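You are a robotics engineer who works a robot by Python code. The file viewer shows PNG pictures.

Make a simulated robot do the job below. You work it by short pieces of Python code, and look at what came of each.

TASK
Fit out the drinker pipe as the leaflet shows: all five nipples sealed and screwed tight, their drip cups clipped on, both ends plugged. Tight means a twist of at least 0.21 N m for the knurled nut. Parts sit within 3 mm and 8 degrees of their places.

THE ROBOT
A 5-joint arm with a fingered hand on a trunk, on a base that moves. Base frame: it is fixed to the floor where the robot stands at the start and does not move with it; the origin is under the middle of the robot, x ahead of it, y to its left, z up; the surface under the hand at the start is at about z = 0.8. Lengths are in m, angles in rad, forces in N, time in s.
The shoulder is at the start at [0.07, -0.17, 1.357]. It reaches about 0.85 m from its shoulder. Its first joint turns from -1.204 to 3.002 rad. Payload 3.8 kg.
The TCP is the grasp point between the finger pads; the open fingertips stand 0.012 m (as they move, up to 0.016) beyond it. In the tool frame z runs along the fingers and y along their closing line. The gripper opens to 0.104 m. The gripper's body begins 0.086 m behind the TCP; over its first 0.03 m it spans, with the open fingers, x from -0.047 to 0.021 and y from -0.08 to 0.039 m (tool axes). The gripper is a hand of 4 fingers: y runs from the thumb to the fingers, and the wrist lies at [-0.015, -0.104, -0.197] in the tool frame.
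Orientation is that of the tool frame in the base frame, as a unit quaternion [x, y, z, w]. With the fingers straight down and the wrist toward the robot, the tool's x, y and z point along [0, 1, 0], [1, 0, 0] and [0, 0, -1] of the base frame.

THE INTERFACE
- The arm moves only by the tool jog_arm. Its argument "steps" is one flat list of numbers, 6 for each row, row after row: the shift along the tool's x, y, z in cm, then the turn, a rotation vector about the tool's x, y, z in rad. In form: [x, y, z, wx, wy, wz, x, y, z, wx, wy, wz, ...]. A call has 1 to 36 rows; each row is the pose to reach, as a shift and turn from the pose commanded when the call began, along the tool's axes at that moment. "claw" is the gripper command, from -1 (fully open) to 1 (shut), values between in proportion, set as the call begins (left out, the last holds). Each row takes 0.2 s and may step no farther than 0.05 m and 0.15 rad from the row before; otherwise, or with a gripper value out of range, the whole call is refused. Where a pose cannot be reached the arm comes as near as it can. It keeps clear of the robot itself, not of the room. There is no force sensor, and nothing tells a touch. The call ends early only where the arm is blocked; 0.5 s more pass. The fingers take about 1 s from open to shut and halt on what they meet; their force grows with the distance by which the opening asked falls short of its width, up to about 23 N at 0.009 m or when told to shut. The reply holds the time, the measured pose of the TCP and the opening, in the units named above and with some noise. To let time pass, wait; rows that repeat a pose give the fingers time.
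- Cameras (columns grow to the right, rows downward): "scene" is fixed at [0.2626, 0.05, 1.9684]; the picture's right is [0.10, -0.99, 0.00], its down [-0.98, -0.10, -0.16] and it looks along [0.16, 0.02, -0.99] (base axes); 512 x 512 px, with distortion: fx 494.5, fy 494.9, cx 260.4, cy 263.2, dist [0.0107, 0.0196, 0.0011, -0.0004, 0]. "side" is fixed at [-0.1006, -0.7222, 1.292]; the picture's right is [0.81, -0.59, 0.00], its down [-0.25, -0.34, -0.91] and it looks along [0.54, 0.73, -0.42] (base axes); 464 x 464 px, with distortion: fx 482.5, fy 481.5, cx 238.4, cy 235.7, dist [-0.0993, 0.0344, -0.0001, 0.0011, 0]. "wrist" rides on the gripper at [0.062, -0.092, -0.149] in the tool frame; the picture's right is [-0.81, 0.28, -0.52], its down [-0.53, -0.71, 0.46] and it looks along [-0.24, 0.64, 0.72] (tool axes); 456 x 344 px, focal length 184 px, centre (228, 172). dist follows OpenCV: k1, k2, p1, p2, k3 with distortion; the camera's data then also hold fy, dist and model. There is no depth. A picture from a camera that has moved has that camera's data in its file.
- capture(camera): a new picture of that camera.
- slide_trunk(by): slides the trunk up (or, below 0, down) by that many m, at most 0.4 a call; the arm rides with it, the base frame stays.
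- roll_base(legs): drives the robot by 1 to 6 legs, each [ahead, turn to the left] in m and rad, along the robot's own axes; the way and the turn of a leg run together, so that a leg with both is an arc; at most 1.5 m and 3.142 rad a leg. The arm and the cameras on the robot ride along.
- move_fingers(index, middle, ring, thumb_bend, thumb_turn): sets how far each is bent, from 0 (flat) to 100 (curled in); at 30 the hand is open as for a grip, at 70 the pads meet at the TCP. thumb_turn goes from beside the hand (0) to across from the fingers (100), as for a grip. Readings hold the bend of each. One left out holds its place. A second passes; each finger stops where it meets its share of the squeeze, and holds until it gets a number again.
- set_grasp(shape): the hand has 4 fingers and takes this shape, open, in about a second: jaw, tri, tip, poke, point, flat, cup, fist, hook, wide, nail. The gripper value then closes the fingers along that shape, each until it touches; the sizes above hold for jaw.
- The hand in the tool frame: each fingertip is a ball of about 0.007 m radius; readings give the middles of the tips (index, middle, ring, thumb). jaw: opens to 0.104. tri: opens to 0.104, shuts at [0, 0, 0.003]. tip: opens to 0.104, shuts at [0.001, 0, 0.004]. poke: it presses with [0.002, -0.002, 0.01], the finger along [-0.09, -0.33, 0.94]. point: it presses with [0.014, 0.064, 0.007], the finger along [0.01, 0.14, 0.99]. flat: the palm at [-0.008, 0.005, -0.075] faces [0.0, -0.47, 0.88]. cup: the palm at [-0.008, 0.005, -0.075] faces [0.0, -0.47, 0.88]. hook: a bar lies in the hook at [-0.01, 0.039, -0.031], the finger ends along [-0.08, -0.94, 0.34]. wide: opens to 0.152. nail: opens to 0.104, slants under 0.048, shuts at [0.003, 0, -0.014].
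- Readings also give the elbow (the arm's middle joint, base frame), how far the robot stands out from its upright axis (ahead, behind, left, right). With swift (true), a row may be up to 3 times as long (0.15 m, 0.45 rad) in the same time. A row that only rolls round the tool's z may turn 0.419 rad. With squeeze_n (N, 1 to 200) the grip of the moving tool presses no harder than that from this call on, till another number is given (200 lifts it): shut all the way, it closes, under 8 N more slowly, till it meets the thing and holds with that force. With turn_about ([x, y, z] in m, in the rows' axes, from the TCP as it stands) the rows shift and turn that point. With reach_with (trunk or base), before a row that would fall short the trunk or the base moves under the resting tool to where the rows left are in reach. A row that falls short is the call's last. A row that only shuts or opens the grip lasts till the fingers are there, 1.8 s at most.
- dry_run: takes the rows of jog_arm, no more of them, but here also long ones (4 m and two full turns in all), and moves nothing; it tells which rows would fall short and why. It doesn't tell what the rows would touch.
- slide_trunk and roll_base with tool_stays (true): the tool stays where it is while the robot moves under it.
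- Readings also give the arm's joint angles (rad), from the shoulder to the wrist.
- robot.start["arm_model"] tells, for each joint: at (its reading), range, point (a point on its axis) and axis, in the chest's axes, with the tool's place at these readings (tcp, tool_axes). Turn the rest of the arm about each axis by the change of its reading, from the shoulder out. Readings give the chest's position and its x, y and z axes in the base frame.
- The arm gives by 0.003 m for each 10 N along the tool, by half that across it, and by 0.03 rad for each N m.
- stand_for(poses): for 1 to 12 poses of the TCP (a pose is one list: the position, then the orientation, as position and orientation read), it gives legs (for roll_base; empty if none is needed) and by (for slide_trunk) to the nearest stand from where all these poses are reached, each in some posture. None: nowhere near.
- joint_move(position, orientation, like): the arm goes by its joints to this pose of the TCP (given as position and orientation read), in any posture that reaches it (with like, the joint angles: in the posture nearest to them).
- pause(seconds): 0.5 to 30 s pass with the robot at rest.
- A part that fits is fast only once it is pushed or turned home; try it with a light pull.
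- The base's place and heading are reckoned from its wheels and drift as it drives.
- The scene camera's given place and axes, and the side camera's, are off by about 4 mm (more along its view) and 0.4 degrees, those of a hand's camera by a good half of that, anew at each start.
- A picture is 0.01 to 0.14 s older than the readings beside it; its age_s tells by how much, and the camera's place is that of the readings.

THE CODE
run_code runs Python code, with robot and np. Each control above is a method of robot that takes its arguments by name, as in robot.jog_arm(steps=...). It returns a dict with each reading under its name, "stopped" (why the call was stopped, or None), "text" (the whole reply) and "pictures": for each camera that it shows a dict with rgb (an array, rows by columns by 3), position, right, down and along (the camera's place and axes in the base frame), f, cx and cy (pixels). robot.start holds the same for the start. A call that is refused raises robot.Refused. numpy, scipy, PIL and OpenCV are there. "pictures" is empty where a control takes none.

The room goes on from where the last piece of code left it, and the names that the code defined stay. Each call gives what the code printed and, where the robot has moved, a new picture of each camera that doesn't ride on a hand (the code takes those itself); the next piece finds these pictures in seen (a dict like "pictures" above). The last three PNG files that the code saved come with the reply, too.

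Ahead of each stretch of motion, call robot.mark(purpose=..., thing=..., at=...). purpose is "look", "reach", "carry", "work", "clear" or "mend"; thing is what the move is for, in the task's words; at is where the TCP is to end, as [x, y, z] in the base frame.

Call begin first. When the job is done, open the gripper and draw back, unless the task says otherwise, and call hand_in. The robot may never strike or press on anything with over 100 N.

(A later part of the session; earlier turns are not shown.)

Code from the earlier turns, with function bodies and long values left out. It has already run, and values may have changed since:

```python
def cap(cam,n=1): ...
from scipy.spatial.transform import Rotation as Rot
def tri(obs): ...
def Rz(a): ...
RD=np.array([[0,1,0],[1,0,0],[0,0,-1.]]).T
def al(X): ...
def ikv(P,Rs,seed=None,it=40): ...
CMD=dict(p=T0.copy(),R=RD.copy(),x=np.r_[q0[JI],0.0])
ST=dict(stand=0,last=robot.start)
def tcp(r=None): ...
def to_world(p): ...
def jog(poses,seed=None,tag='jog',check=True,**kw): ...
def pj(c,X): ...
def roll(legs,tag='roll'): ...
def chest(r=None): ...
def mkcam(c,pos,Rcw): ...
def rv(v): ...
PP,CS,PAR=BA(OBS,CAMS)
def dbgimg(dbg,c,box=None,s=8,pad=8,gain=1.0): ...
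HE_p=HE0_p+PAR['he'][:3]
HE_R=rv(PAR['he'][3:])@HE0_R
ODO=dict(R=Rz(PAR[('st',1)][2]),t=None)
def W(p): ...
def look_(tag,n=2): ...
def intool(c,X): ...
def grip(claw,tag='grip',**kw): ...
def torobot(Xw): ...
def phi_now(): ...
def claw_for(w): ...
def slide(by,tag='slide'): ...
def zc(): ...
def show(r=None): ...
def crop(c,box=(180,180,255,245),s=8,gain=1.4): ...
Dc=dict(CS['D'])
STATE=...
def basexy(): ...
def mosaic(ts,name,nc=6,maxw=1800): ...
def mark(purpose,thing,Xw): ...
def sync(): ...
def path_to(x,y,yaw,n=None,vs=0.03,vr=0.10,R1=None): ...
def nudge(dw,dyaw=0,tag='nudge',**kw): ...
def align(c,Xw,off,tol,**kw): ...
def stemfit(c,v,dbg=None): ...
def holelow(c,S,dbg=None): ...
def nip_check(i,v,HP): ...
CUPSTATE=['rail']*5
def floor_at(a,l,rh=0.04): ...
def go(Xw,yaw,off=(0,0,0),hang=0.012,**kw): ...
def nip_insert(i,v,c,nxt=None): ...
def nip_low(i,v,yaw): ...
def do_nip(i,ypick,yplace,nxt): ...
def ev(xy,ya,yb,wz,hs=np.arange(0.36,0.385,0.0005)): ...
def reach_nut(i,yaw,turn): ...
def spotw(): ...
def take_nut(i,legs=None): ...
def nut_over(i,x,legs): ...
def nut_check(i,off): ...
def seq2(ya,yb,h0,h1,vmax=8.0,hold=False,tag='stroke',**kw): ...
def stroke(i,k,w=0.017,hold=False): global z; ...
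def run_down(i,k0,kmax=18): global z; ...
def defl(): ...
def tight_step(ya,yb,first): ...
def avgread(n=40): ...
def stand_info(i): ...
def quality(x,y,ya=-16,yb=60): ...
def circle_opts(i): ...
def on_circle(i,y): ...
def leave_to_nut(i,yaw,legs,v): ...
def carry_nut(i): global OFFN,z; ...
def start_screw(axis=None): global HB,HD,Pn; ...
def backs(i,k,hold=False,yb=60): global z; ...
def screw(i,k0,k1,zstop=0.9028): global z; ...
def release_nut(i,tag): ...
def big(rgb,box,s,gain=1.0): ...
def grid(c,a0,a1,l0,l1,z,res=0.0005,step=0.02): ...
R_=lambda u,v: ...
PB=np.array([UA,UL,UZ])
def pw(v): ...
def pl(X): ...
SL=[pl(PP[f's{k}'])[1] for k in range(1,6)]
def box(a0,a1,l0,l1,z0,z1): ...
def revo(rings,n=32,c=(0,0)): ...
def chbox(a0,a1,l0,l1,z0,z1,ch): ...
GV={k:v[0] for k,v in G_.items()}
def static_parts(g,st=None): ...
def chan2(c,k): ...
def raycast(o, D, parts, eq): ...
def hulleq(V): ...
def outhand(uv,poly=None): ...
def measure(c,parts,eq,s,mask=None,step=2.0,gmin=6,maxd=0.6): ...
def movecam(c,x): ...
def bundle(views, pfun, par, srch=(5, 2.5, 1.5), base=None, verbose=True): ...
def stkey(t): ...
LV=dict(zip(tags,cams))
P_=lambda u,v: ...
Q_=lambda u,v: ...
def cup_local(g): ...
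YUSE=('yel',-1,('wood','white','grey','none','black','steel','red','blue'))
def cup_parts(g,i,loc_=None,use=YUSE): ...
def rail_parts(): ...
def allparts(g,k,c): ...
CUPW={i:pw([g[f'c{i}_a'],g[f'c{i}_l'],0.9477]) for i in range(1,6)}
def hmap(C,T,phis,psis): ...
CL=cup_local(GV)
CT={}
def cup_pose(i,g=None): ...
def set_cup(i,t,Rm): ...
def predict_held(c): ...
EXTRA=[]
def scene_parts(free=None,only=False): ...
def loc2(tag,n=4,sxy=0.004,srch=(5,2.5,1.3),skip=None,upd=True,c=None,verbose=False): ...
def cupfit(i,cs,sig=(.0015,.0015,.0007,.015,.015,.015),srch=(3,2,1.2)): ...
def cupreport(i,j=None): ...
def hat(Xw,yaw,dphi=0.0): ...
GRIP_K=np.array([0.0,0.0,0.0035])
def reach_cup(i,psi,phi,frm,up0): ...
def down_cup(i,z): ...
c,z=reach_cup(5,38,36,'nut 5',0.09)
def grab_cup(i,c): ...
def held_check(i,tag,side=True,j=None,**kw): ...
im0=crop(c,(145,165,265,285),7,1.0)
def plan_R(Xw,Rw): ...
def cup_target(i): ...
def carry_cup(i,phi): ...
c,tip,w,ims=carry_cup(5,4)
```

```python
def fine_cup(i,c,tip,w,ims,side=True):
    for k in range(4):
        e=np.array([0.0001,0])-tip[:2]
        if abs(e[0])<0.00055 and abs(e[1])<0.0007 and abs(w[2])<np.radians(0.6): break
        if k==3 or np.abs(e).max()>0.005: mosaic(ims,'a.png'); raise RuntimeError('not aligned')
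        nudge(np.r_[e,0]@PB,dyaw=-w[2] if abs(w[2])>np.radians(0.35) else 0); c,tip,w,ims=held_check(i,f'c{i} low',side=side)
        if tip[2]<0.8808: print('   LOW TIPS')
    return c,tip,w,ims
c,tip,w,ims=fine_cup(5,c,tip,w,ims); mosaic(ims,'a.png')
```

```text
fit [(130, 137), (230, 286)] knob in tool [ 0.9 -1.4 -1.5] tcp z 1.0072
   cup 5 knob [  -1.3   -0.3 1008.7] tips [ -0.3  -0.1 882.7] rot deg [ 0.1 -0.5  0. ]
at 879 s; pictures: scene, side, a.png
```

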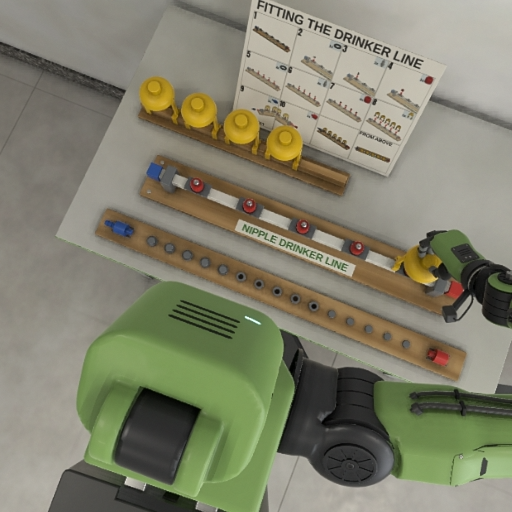

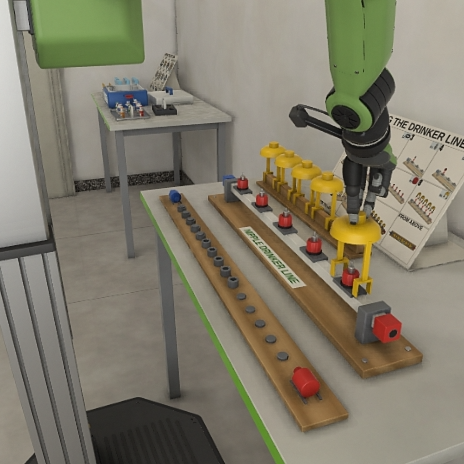

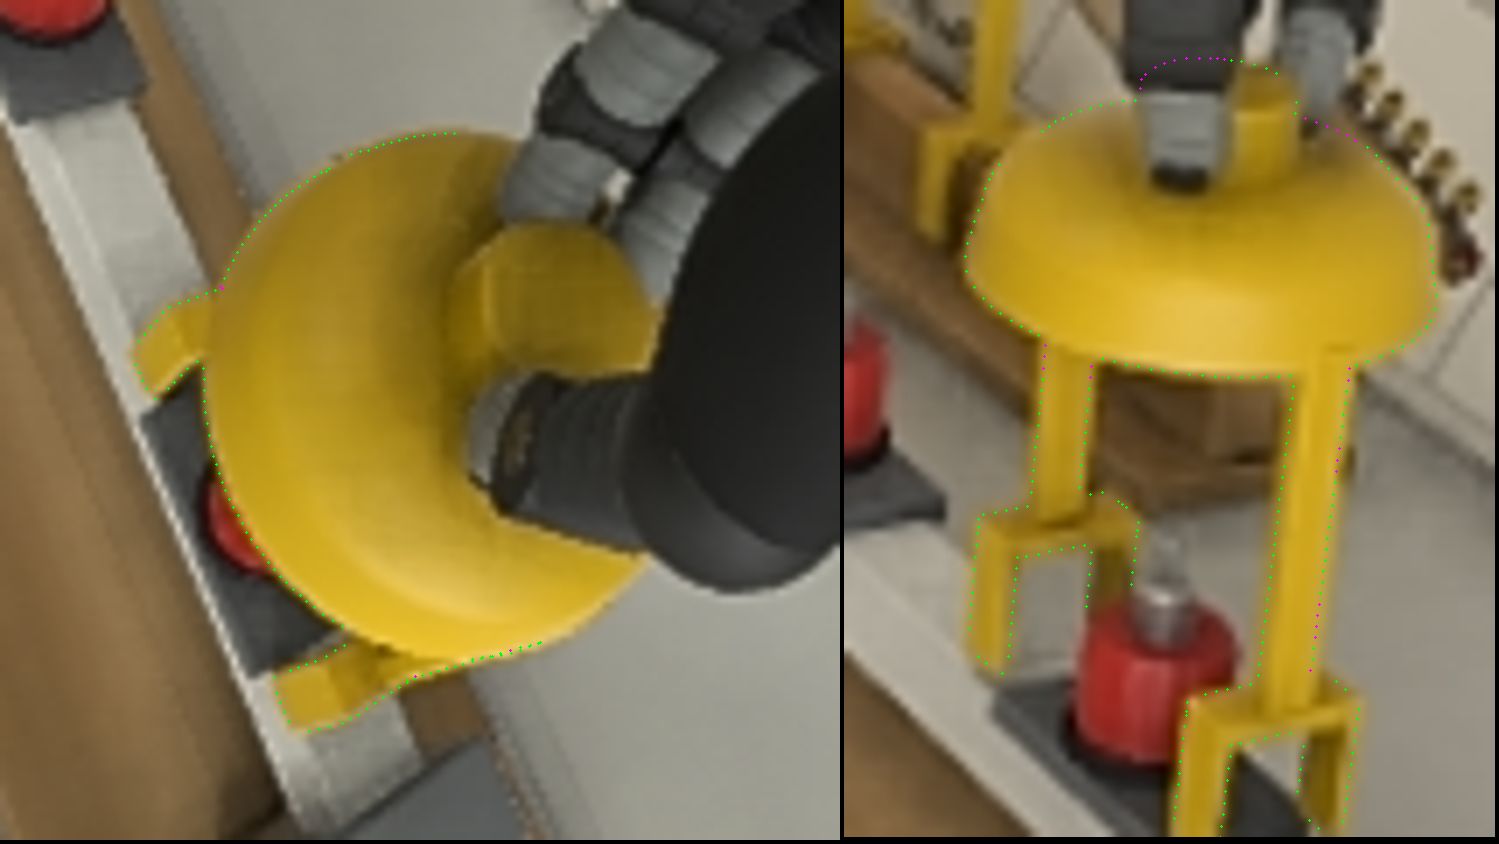

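```python
slide(-0.013); c,tip,w,ims=held_check(5,'c5 entering',sig=(.002,.002,.003,.03,.03,.02),srch=(4,2,1.2)); mosaic(ims,'a.png'); show(); print(ST['last']['fingertips'])
```

```text
fit [(125, 137), (211, 263)] knob in tool [ 0.8 -1.4 -1.3] tcp z 0.9939
   cup 5 knob [ -1.4  -1.  995.2] tips [ -0.3  -0.7 869.2] rot deg [ 0.1 -0.5  0. ]
t 880.1 table [ 0.5228 -0.1303  0.994 ] zc 0.9939 dz 0.1 yaw_t 38.7 rad [ 0.003 -0.003 -0.004] w 0.0187 bend [62.0, 63.0, 100.0, 62.0, 100.0]
[[0.0092, 0.0169, 0.0043], [-0.0093, 0.0161, 0.0034], [-0.0248, -0.005, -0.0659], [0.0002, -0.0183, 0.003]]
at 880 s; pictures: scene, side, a.png
```

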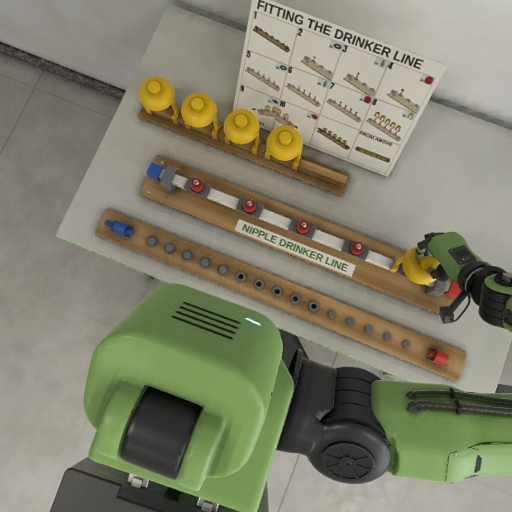

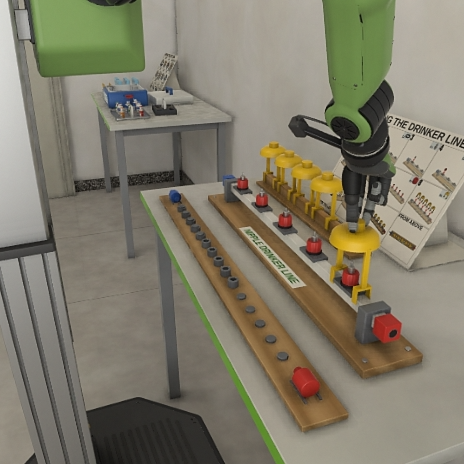

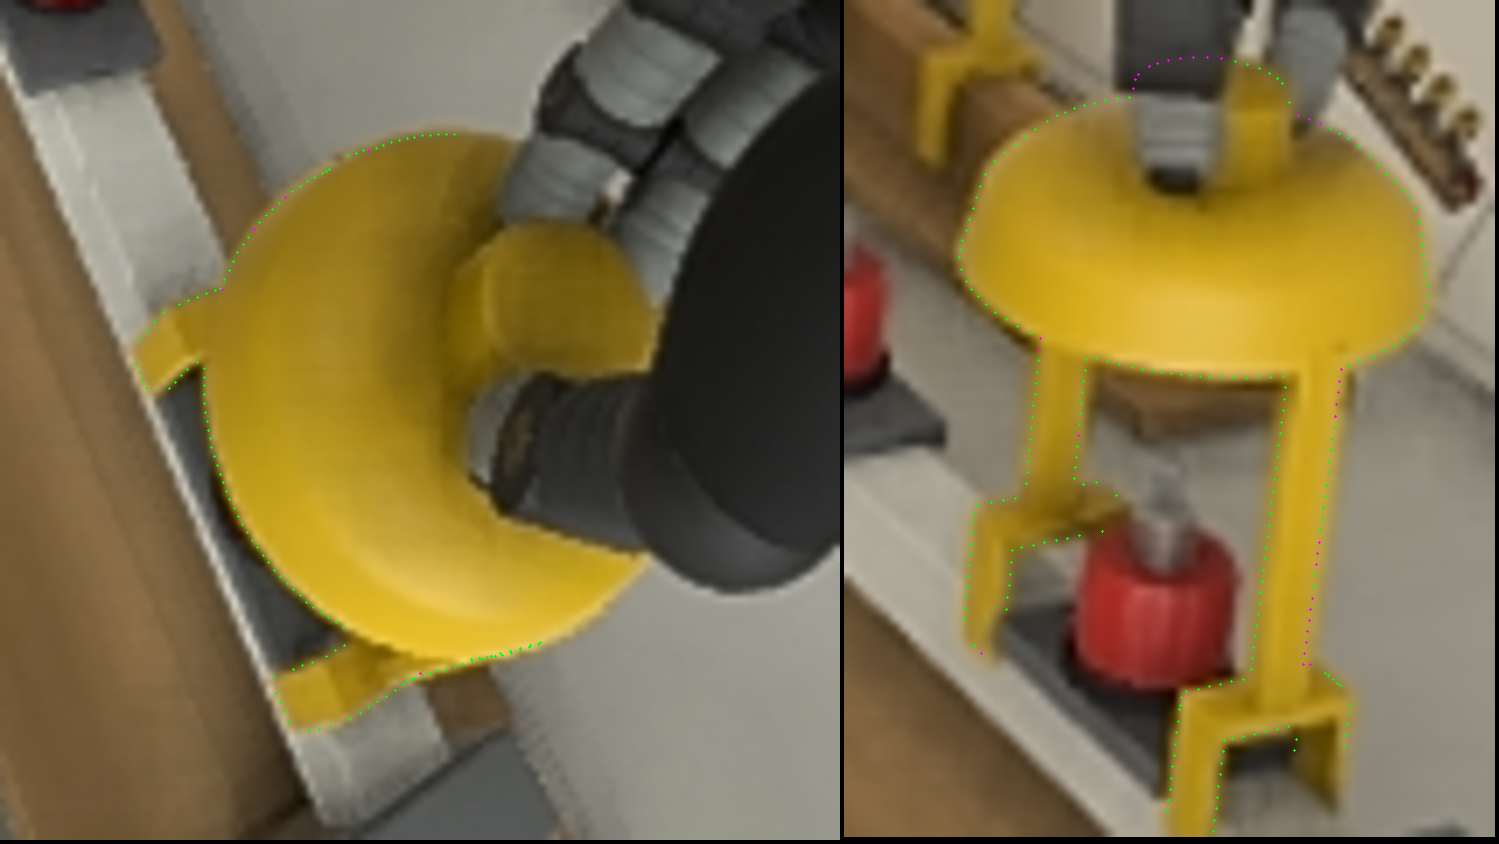

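```python
def load_check(i,tag,side=True):
    c=look_(tag,8); p,R=c['tool']; p=p.copy(); p[2]=tcp()[0][2]*0.7+0.3*zc(); c=mkcam(c,p+R@HE_p,R@HE_R); c['tool']=(p,R)
    c=loc2(tag,c=c,upd=False); cs=[c]
    if side: Dc['rgb']=cap('side',12)['rgb']; cs.append(dict(Dc))
    dbg,q=cupfit(i,cs,sig=(.002,.002,.003,.03,.03,.02),srch=(4,2,1.2)); t,Rm=cup_pose(i); p,R=c['tool']
    if CUPSTATE[i-1]=='held': CT[i]=(R.T@(t-p),R.T@Rm)
    print('   fit',q,'knob in tool',np.round(R.T@(t-p)*1e3,1),'tcp z %.4f cmd %.4f read %.4f'%(p[2],zc(),tcp()[0][2])); tip,w=cupreport(i); ims=[dbgimg(dbg[0],c,(145,165,265,285),6)]
    if side: u=pj(Dc,t+Rm@[0,0,-0.075]); ims.append(dbgimg(dbg[1],cs[1],(int(u[0]-35),int(u[1]-50),int(u[0]+35),int(u[1]+45)),7.6))
    return c,ims
mark('work','drip cup 5',np.r_[PP['s5'][:2],0.9745])
slide(0.976-GV['c5_z']); c,ims=load_check(5,'c5 pressed'); mosaic(ims,'a.png'); print(ST['last']['fingertips'])
```

```text
fit [(121, 138), (178, 224)] knob in tool [ 0.3 -1.4 -2. ] tcp z 0.9767 cmd 0.9747 read 0.9750
   cup 5 knob [  0.2  -0.4 978.7] tips [ -0.4  -0.1 852.7] rot deg [0.1 0.3 0. ]
[[0.0075, 0.0164, 0.0035], [-0.0093, 0.0161, 0.0034], [-0.0248, -0.005, -0.0659], [-0.0004, -0.0189, 0.0026]]
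at 881 s; pictures: scene, side, a.png
```

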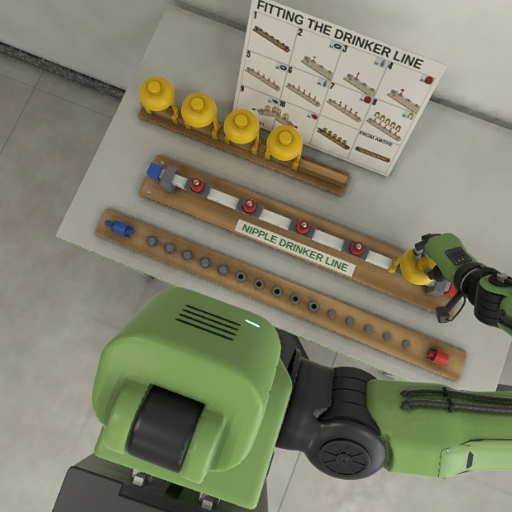

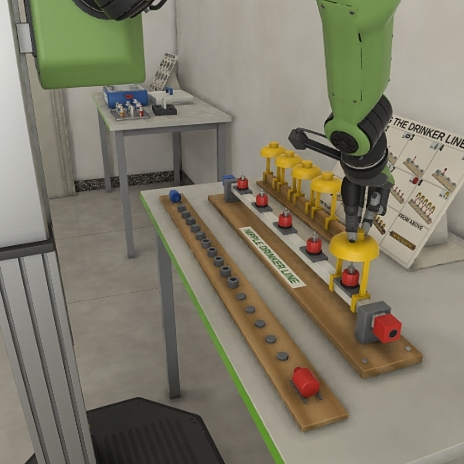

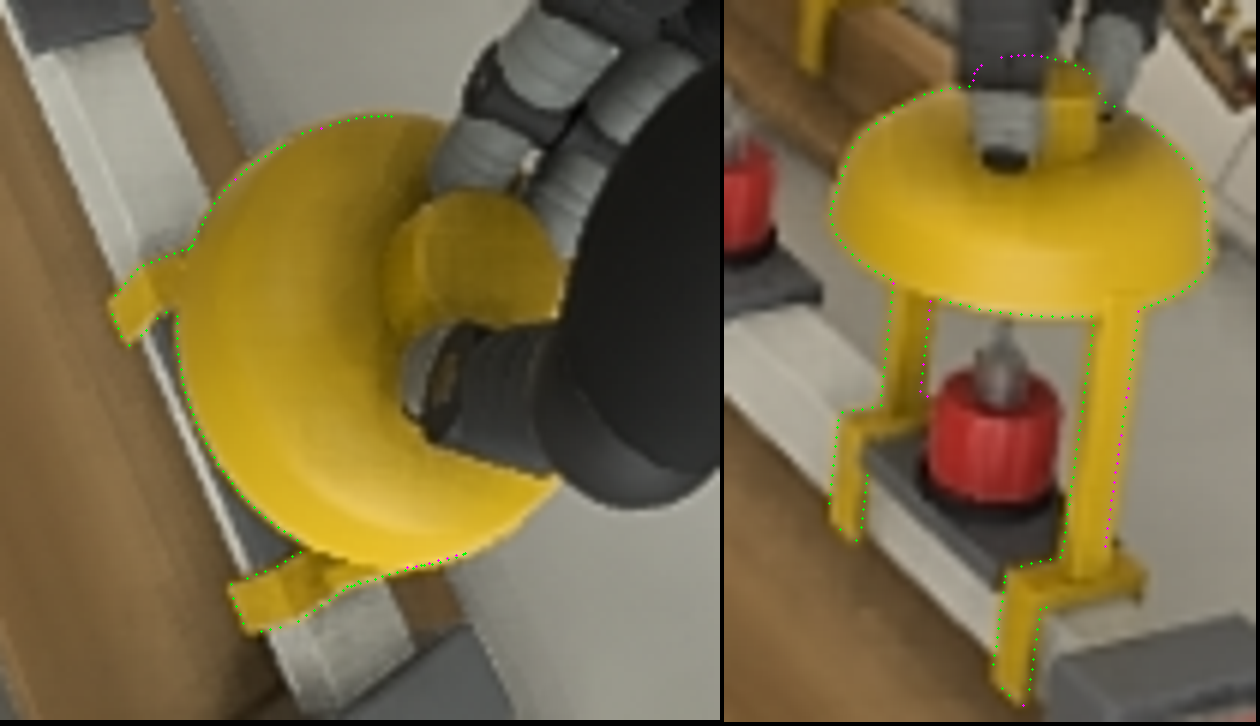

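```python
slide(-0.004); c,ims=load_check(5,'c5 pressed2'); mosaic(ims,'a.png'); print(ST['last']['fingertips'])
```

```text
fit [(117, 144), (174, 227)] knob in tool [-0.3 -1.9 -2.4] tcp z 0.9763 cmd 0.9707 read 0.9753
   cup 5 knob [  0.2  -0.3 978.7] tips [ -0.3  -0.  852.7] rot deg [ 0.1  0.2 -0. ]
[[0.0075, 0.0164, 0.0035], [-0.0088, 0.0152, 0.0046], [-0.0248, -0.005, -0.0659], [-0.0009, -0.0195, 0.0037]]
at 882 s; pictures: scene, side, a.png
```

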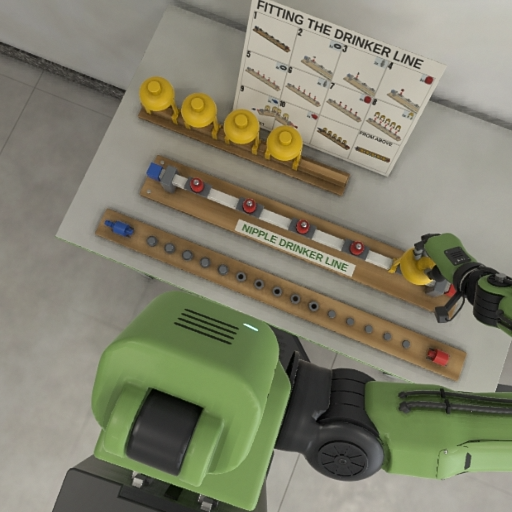

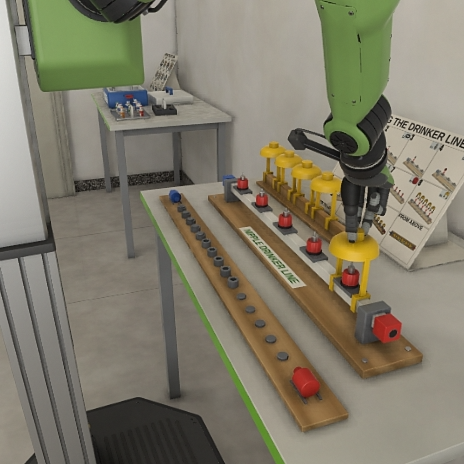

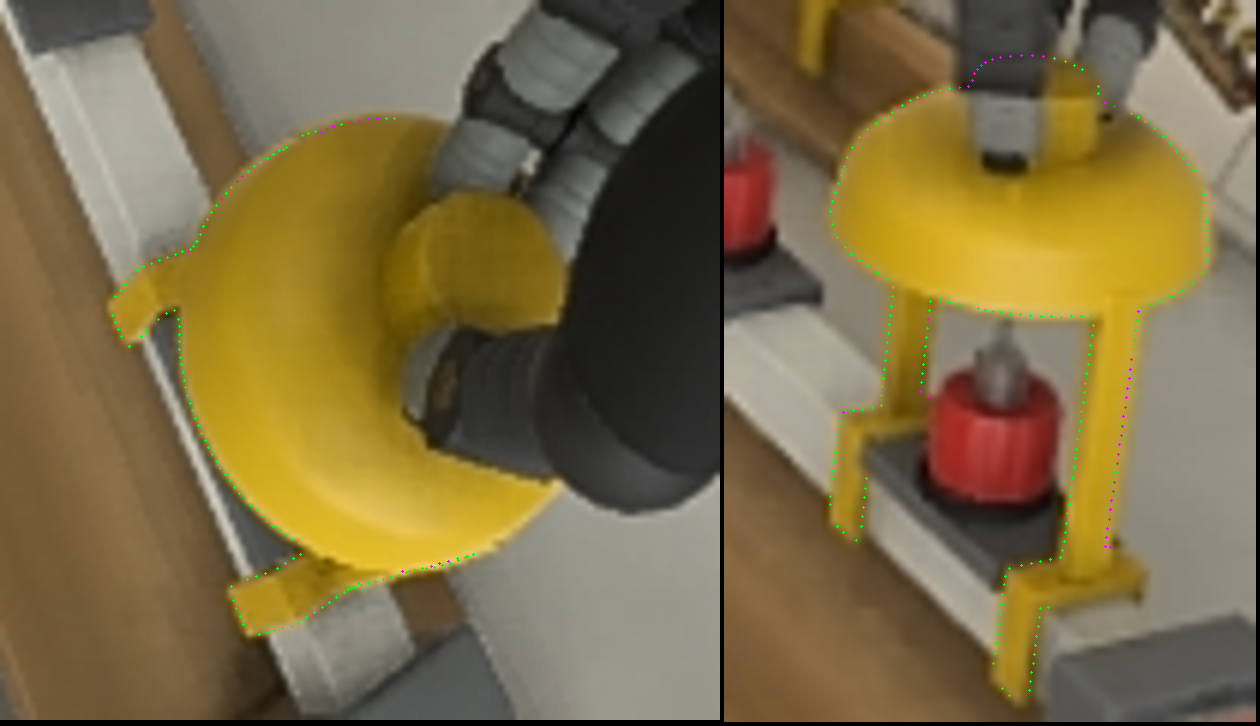

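```python
slide(0.0082); c,ims=load_check(5,'c5 pulled'); mosaic(ims,'a.png'); print(ST['last']['fingertips'])
```

```text
fit [(121, 137), (185, 229)] knob in tool [ 0.2 -0.6 -0.4] tcp z 0.9783 cmd 0.9789 read 0.9782
   cup 5 knob [  0.2  -0.3 978.6] tips [ -0.3  -0.1 852.6] rot deg [ 0.1  0.2 -0. ]
[[0.0082, 0.0171, 0.004], [-0.0091, 0.0158, 0.0044], [-0.0255, -0.005, -0.0655], [-0.0003, -0.0185, 0.0029]]
at 883 s; pictures: scene, side, a.png
```

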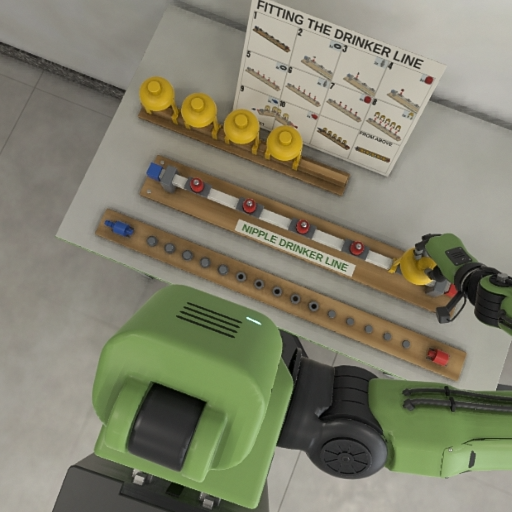

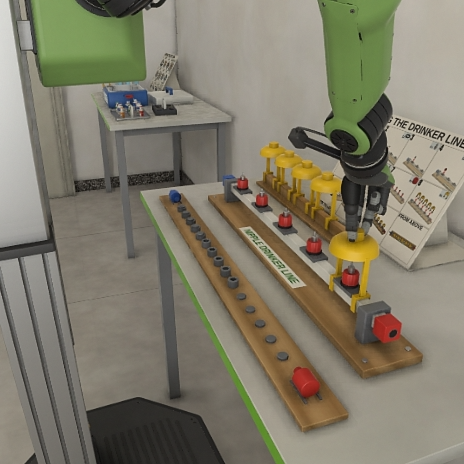

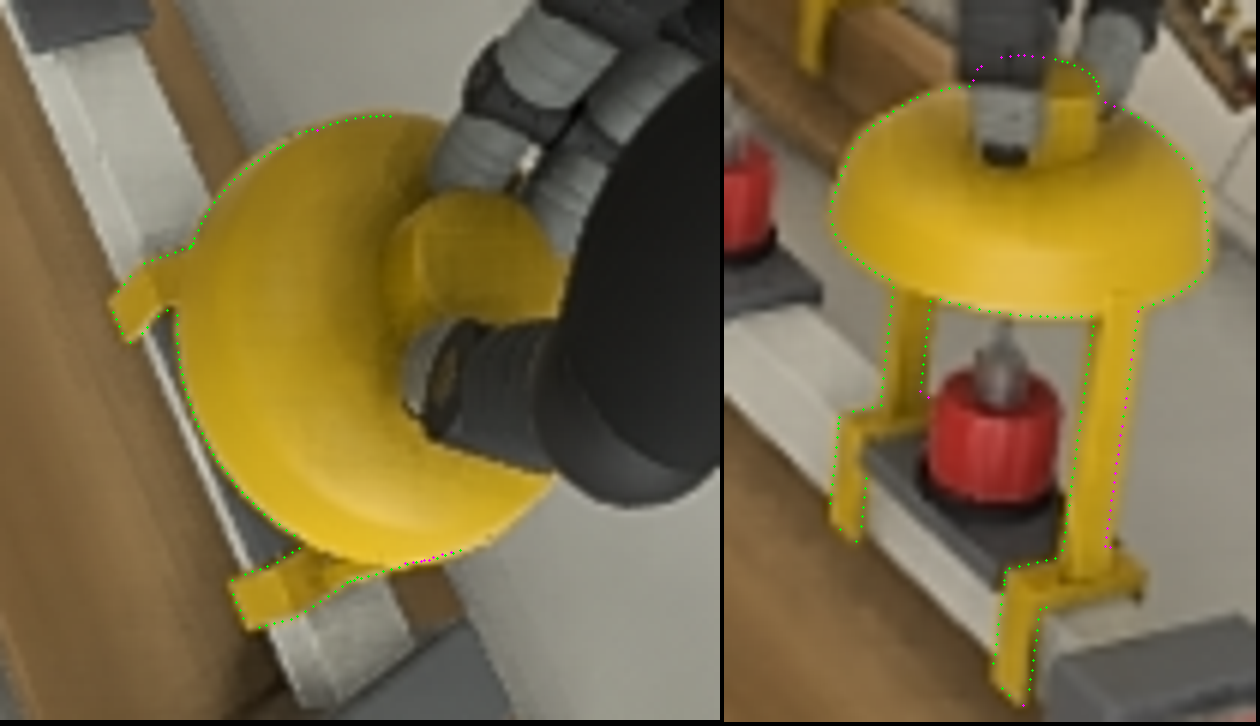

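```python
GRIP_K=np.array([0.0008,-0.0012,0.0035])
def let_go_cup(i):
    mark('clear',f'drip cup {i}',np.r_[PP[f's{i}'][:2],1.01]); grip(claw_for(0.040)); CUPSTATE[i-1]='on'; STATE[f's{i}']=4
let_go_cup(5)
c,z=reach_cup(4,42,46,'drip cup 5',0.03); c=down_cup(4,z); grab_cup(4,c)
c,tip,w,ims=held_check(4,'c4 gripped',j=0.1088); mosaic(ims,'a.png')
```

```text
up 0.030 h 0.359 margin 0.20
   off 0.4 mm [ 0.  -0.3 28.7]
   knob in tool [ 1.3 -1.2 -0.9]
t 892.0 table [0.6838 0.239  0.9473] zc 0.9460 dz 1.3 yaw_t 42.3 rad [-0.002  0.004  0.005] w 0.0404 bend [55.0, 55.0, 95.0, 54.0, 100.0]
   grip 0.0225 [[9.9, 18.5, 3.9], [-9.4, 17.7, 4.2], [0.4, -17.9, 3.4]]
   fit [(123, 140), (157, 185)] knob in tool [ 2.  -0.8 -1.7] tcp z 0.9460
   cup 4 knob [159.6   0.7 947.7] tips [158.3  -0.  821.7] rot deg [-0.4  0.6 -0.7]
at 893 s; pictures: scene, side, a.png
```

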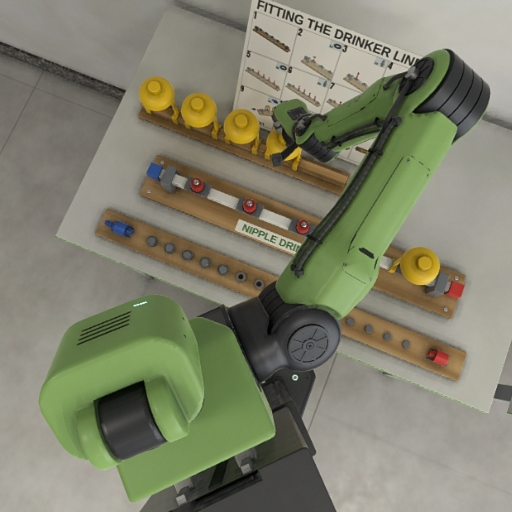

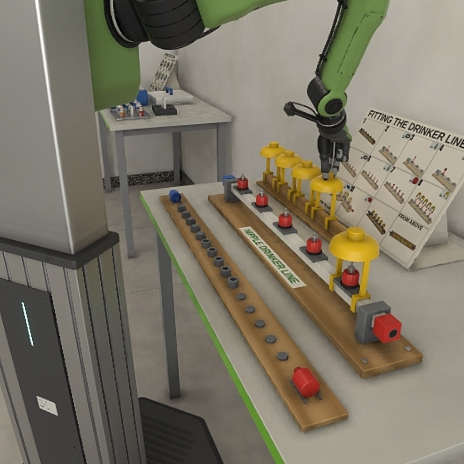

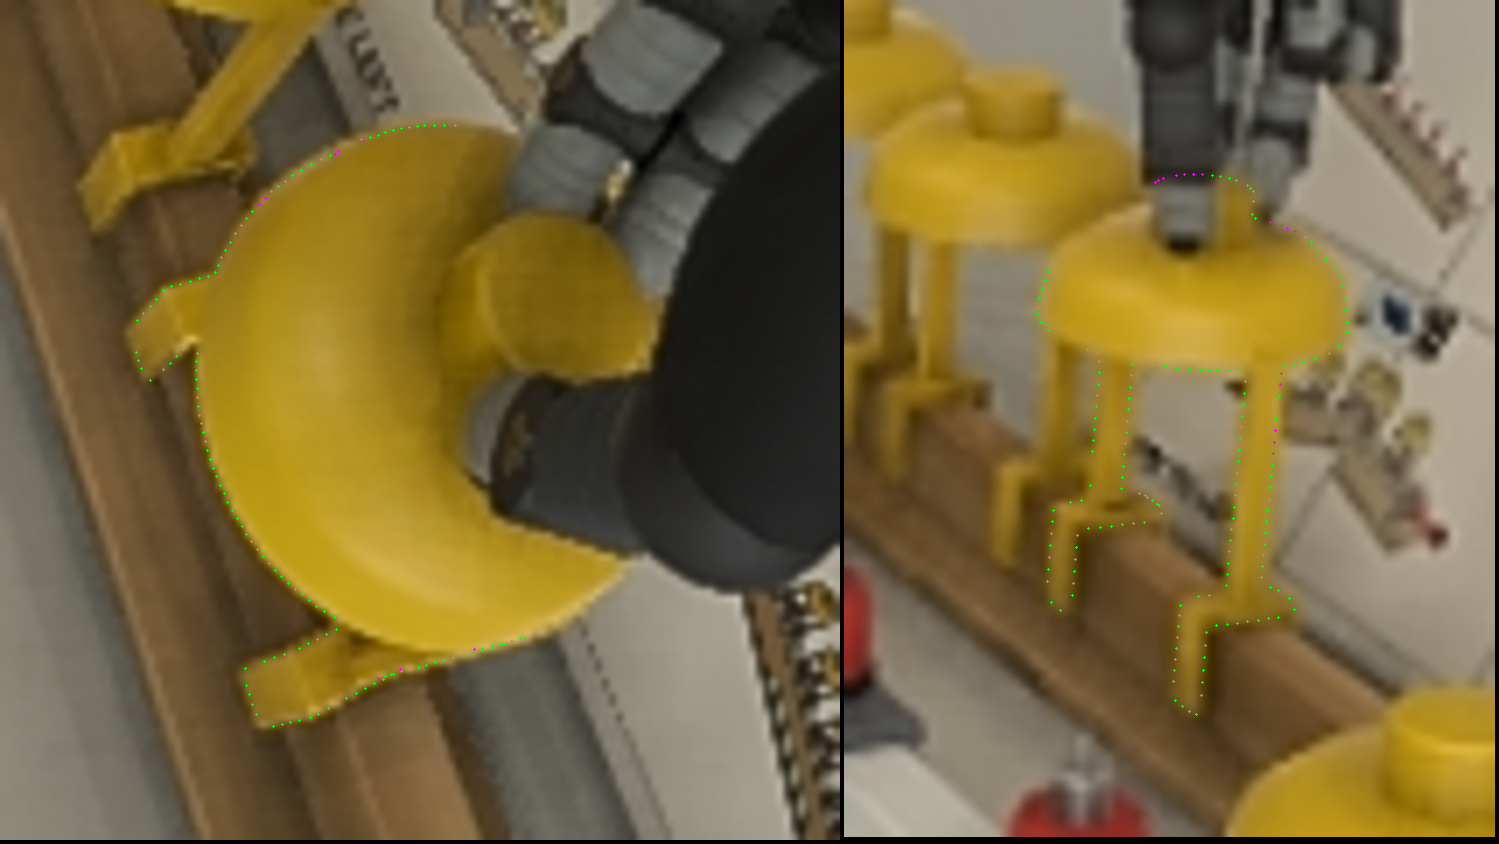

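```python
c,tip,w,ims=carry_cup(4,18); c,tip,w,ims=fine_cup(4,c,tip,w,ims); mosaic(ims,'a.png')
cv=LV['s3 st12']; cw=LV['s4 st12']
for nm,o in dict(tr=[(cv,(1799/4-.5,417/4-.5)),(cw,(1437/4-.5,15/4-.5))],br=[(cw,(978/4-.5,577/4-.5)),(LV['s5 rel2'],(860/4-.5,423/4-.5))]).items():
    X,e=tri(o); print('leaflet',nm,al(X),e)
```

```text
up 0.128 dz [ 0.     0.001  0.    -0.004 -0.009 -0.015 -0.018] margin 0.18 travel [-0.758, 0.182]
   fit [(140, 141)] knob in tool [ 1.3 -0.5 -2.4] tcp z 1.0731
   cup 4 knob [ 133.3  -40.8 1075.6] tips [131.1 -41.3 949.6] rot deg [ -0.5   0.9 -28.5]
   fit [(142, 142)] knob in tool [ 1.6 -1.6 -2.7] tcp z 1.0555
   cup 4 knob [   1.1   -0.  1058.1] tips [  2.7   1.3 932.2] rot deg [ 0.6 -0.7  0.6]
   fit [(135, 136), (204, 241)] knob in tool [ 1.8 -1.4 -1.7] tcp z 1.0087
   cup 4 knob [   0.5   -0.3 1010.5] tips [  2.2   0.6 884.5] rot deg [ 0.4 -0.7  0.5]
   fit [(133, 139), (206, 252)] knob in tool [ 1.8 -1.4 -1.7] tcp z 1.0073
   cup 4 knob [  -1.7   -0.7 1008.9] tips [  0.1   0.2 882.9] rot deg [ 0.4 -0.8 -0. ]
leaflet tr [ 0.8922 -0.0186  1.067 ] [array([ 0.2, -0.1]), array([-0.2,  0.2])]
leaflet br [ 0.7513 -0.0171  0.8007] [array([ 0.2, -0.3]), array([-0.2,  0.3])]
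at 901 s; pictures: scene, side, a.png
```

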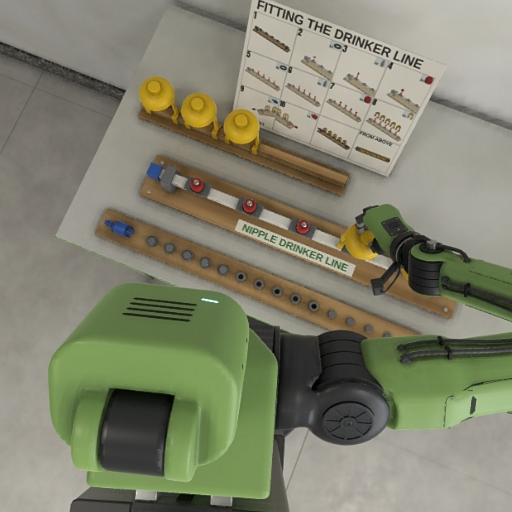

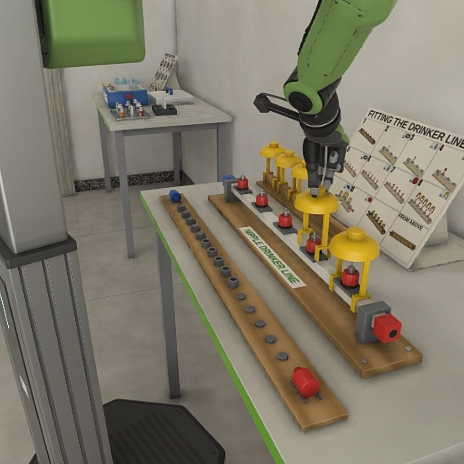

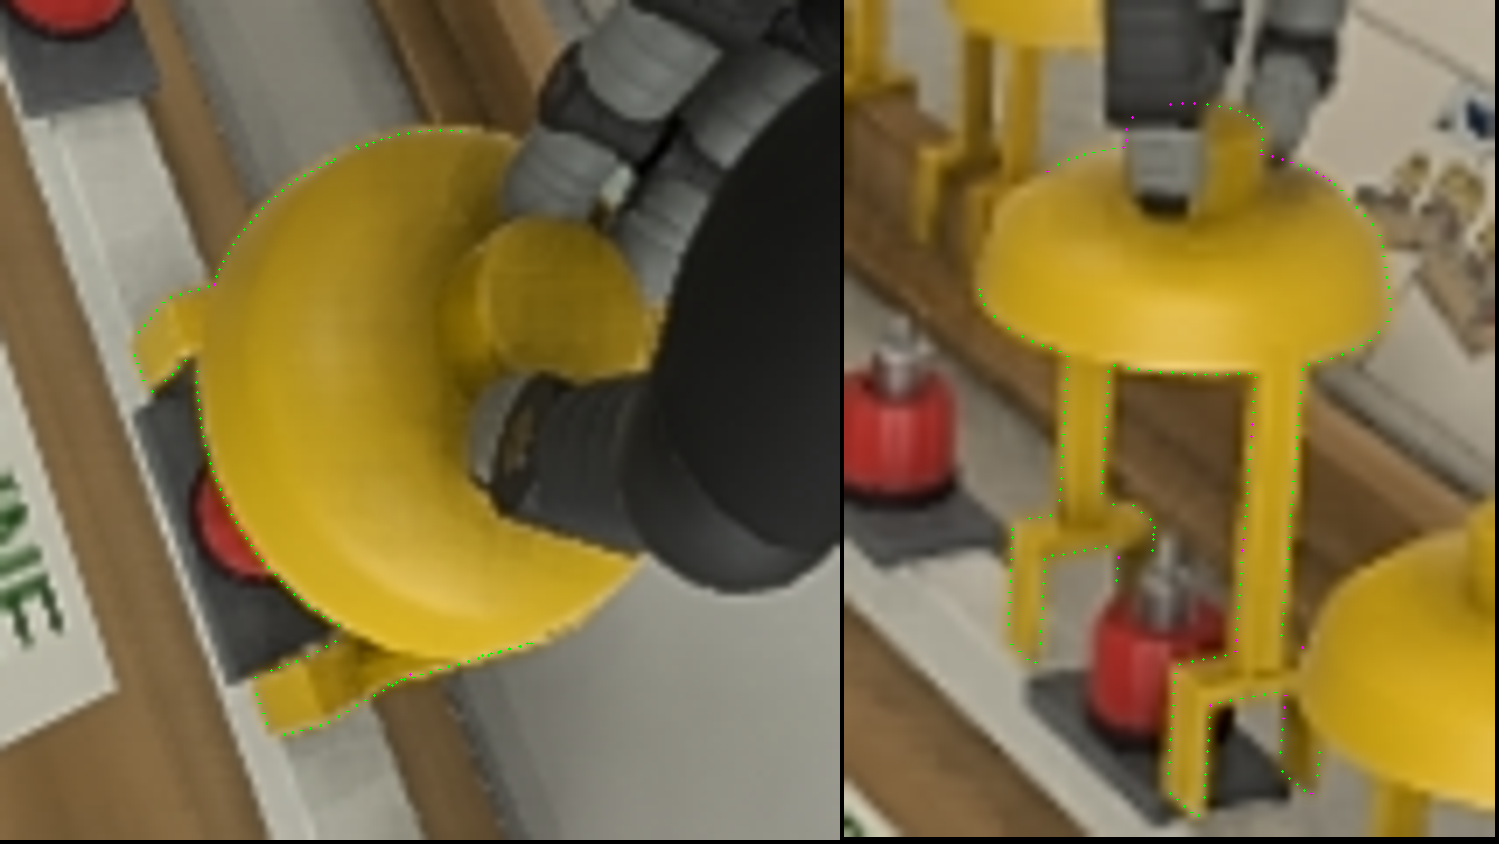

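```python
def press_cup(i,side=True):
    z0=GV[f'c{i}_z']; k0=CT[i][0][2]; slide(0.9965-z0); c,ims=load_check(i,f'c{i} entering',side)
    if abs(GV[f'c{i}_z']-0.9965)>0.0018: mosaic(ims,'a.png'); raise RuntimeError('not entering')
    mark('work',f'drip cup {i}',np.r_[PP[f's{i}'][:2],0.9745]); slide(0.9787-0.0048-GV[f'c{i}_z']); c,im2=load_check(i,f'c{i} pressed',side)
    if abs(GV[f'c{i}_z']-0.9787)>0.0009: mosaic(im2,'a.png'); raise RuntimeError('not seated')
    slide(0.0072); c,im3=load_check(i,f'c{i} pulled',side); mosaic(im2[-1:]+im3,'a.png')
    if abs(GV[f'c{i}_z']-0.9787)>0.0008: raise RuntimeError('came up')
press_cup(4)
```

```text
fit [(135, 136), (202, 237)] knob in tool [ 1.7 -1.3 -1.5] tcp z 0.9947 cmd 0.9949 read 0.9937
   cup 4 knob [ -2.   -0.4 996.1] tips [  0.3  -0.  870.2] rot deg [ 0.2 -1.   0.1]
   fit [(137, 145), (198, 217)] knob in tool [ 0.6 -1.5 -3. ] tcp z 0.9759 cmd 0.9726 read 0.9762
   cup 4 knob [ -0.2  -0.9 978.9] tips [ -0.5  -0.4 852.9] rot deg [0.2 0.1 0.2]
   fit [(127, 141), (204, 222)] knob in tool [ 1.2 -0.7 -1.4] tcp z 0.9775 cmd 0.9798 read 0.9774
   cup 4 knob [ -0.   -1.  978.9] tips [ -0.6  -0.4 852.9] rot deg [0.3 0.2 0.2]
at 903 s; pictures: scene, side, a.png
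```

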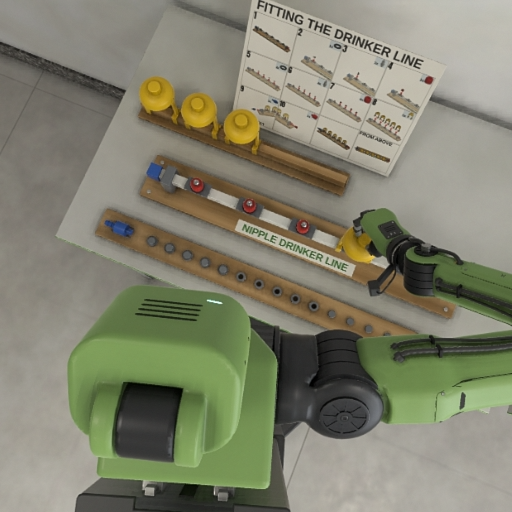

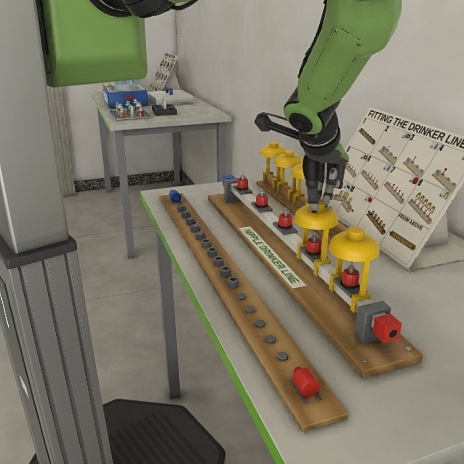

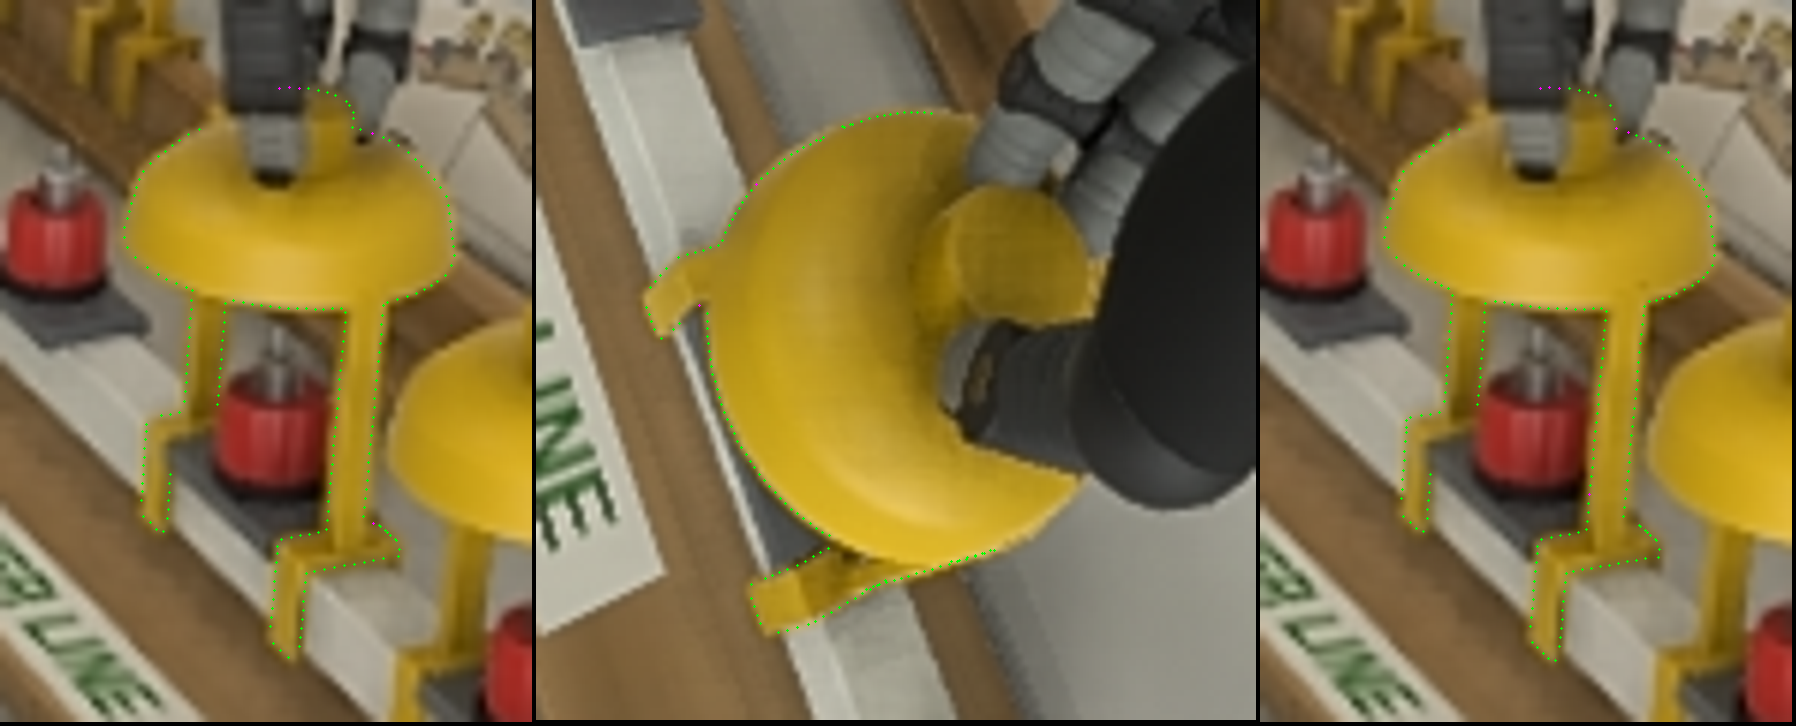

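```python
_cupfit=cupfit
def cupfit(i,cs,**kw):
    old={k:v for k,v in GV.items() if k.startswith(f'c{i}_')}; dbg,q=_cupfit(i,cs,**kw)
    if len(cs)>1 and q[1][0]<0.5*q[1][1]:
        GV.update(old); d1,q1=_cupfit(i,cs[:1],**kw); print('   side view hidden',q[1]); return [d1[0],dbg[1]],q1
    return dbg,q
for T,ps,phs in((al(CUPW[3]),55,(50,53,56,60)),(al(PP['s3']),55,(34,37,40,43)),(al(PP['s3']),60,(34,37,40,43))):
    h,m,gr=hmap(al(basexy())[:2],T,np.array(phs),np.array([ps])); print(phs,h.ravel(),m.ravel(),gr.ravel())
let_go_cup(4)
c,z=reach_cup(3,58,54,'drip cup 4',0.03); c=down_cup(3,z); grab_cup(3,c)
c,tip,w,ims=held_check(3,'c3 gripped',j=0.2144); mosaic(ims,'a.png')
```

```text
(50, 53, 56, 60) [0.3058 0.3302 0.3512 0.3764] [0.1543 0.2455 0.2193 0.1984] [0.6871 0.5935 0.5523 0.5493]
(34, 37, 40, 43) [0.3583 0.3822 0.4068 0.4326] [0.0273 0.0715 0.1257 0.1836] [1.3514 1.3561 1.3584 1.3446]
(34, 37, 40, 43) [0.365  0.3885 0.4119 0.4356] [0.067  0.1107 0.162  0.1674] [1.3012 1.2691 1.24   1.2041]
up 0.030 h 0.333 margin 0.26
   off 1.0 mm [-0.9 -0.6 28.8]
   knob in tool [-0.2 -2.3 -1.8]
t 911.7 table [0.6836 0.3476 0.9456] zc 0.9460 dz -0.4 yaw_t 58.1 rad [ 0.003 -0.001  0.004] w 0.0406 bend [55.0, 54.0, 95.0, 54.0, 100.0]
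   grip 0.0218 [[9.0, 15.7, 4.3], [-9.0, 16.3, 4.6], [0.6, -20.4, 3.0]]
   fit [(111, 126), (131, 140)] knob in tool [ 0.1 -2.8 -2.3] tcp z 0.9457
   cup 3 knob [158.9  -0.7 948. ] tips [160.   -0.9 822. ] rot deg [-0.1 -0.5 -0.1]
at 913 s; pictures: scene, side, a.png
```

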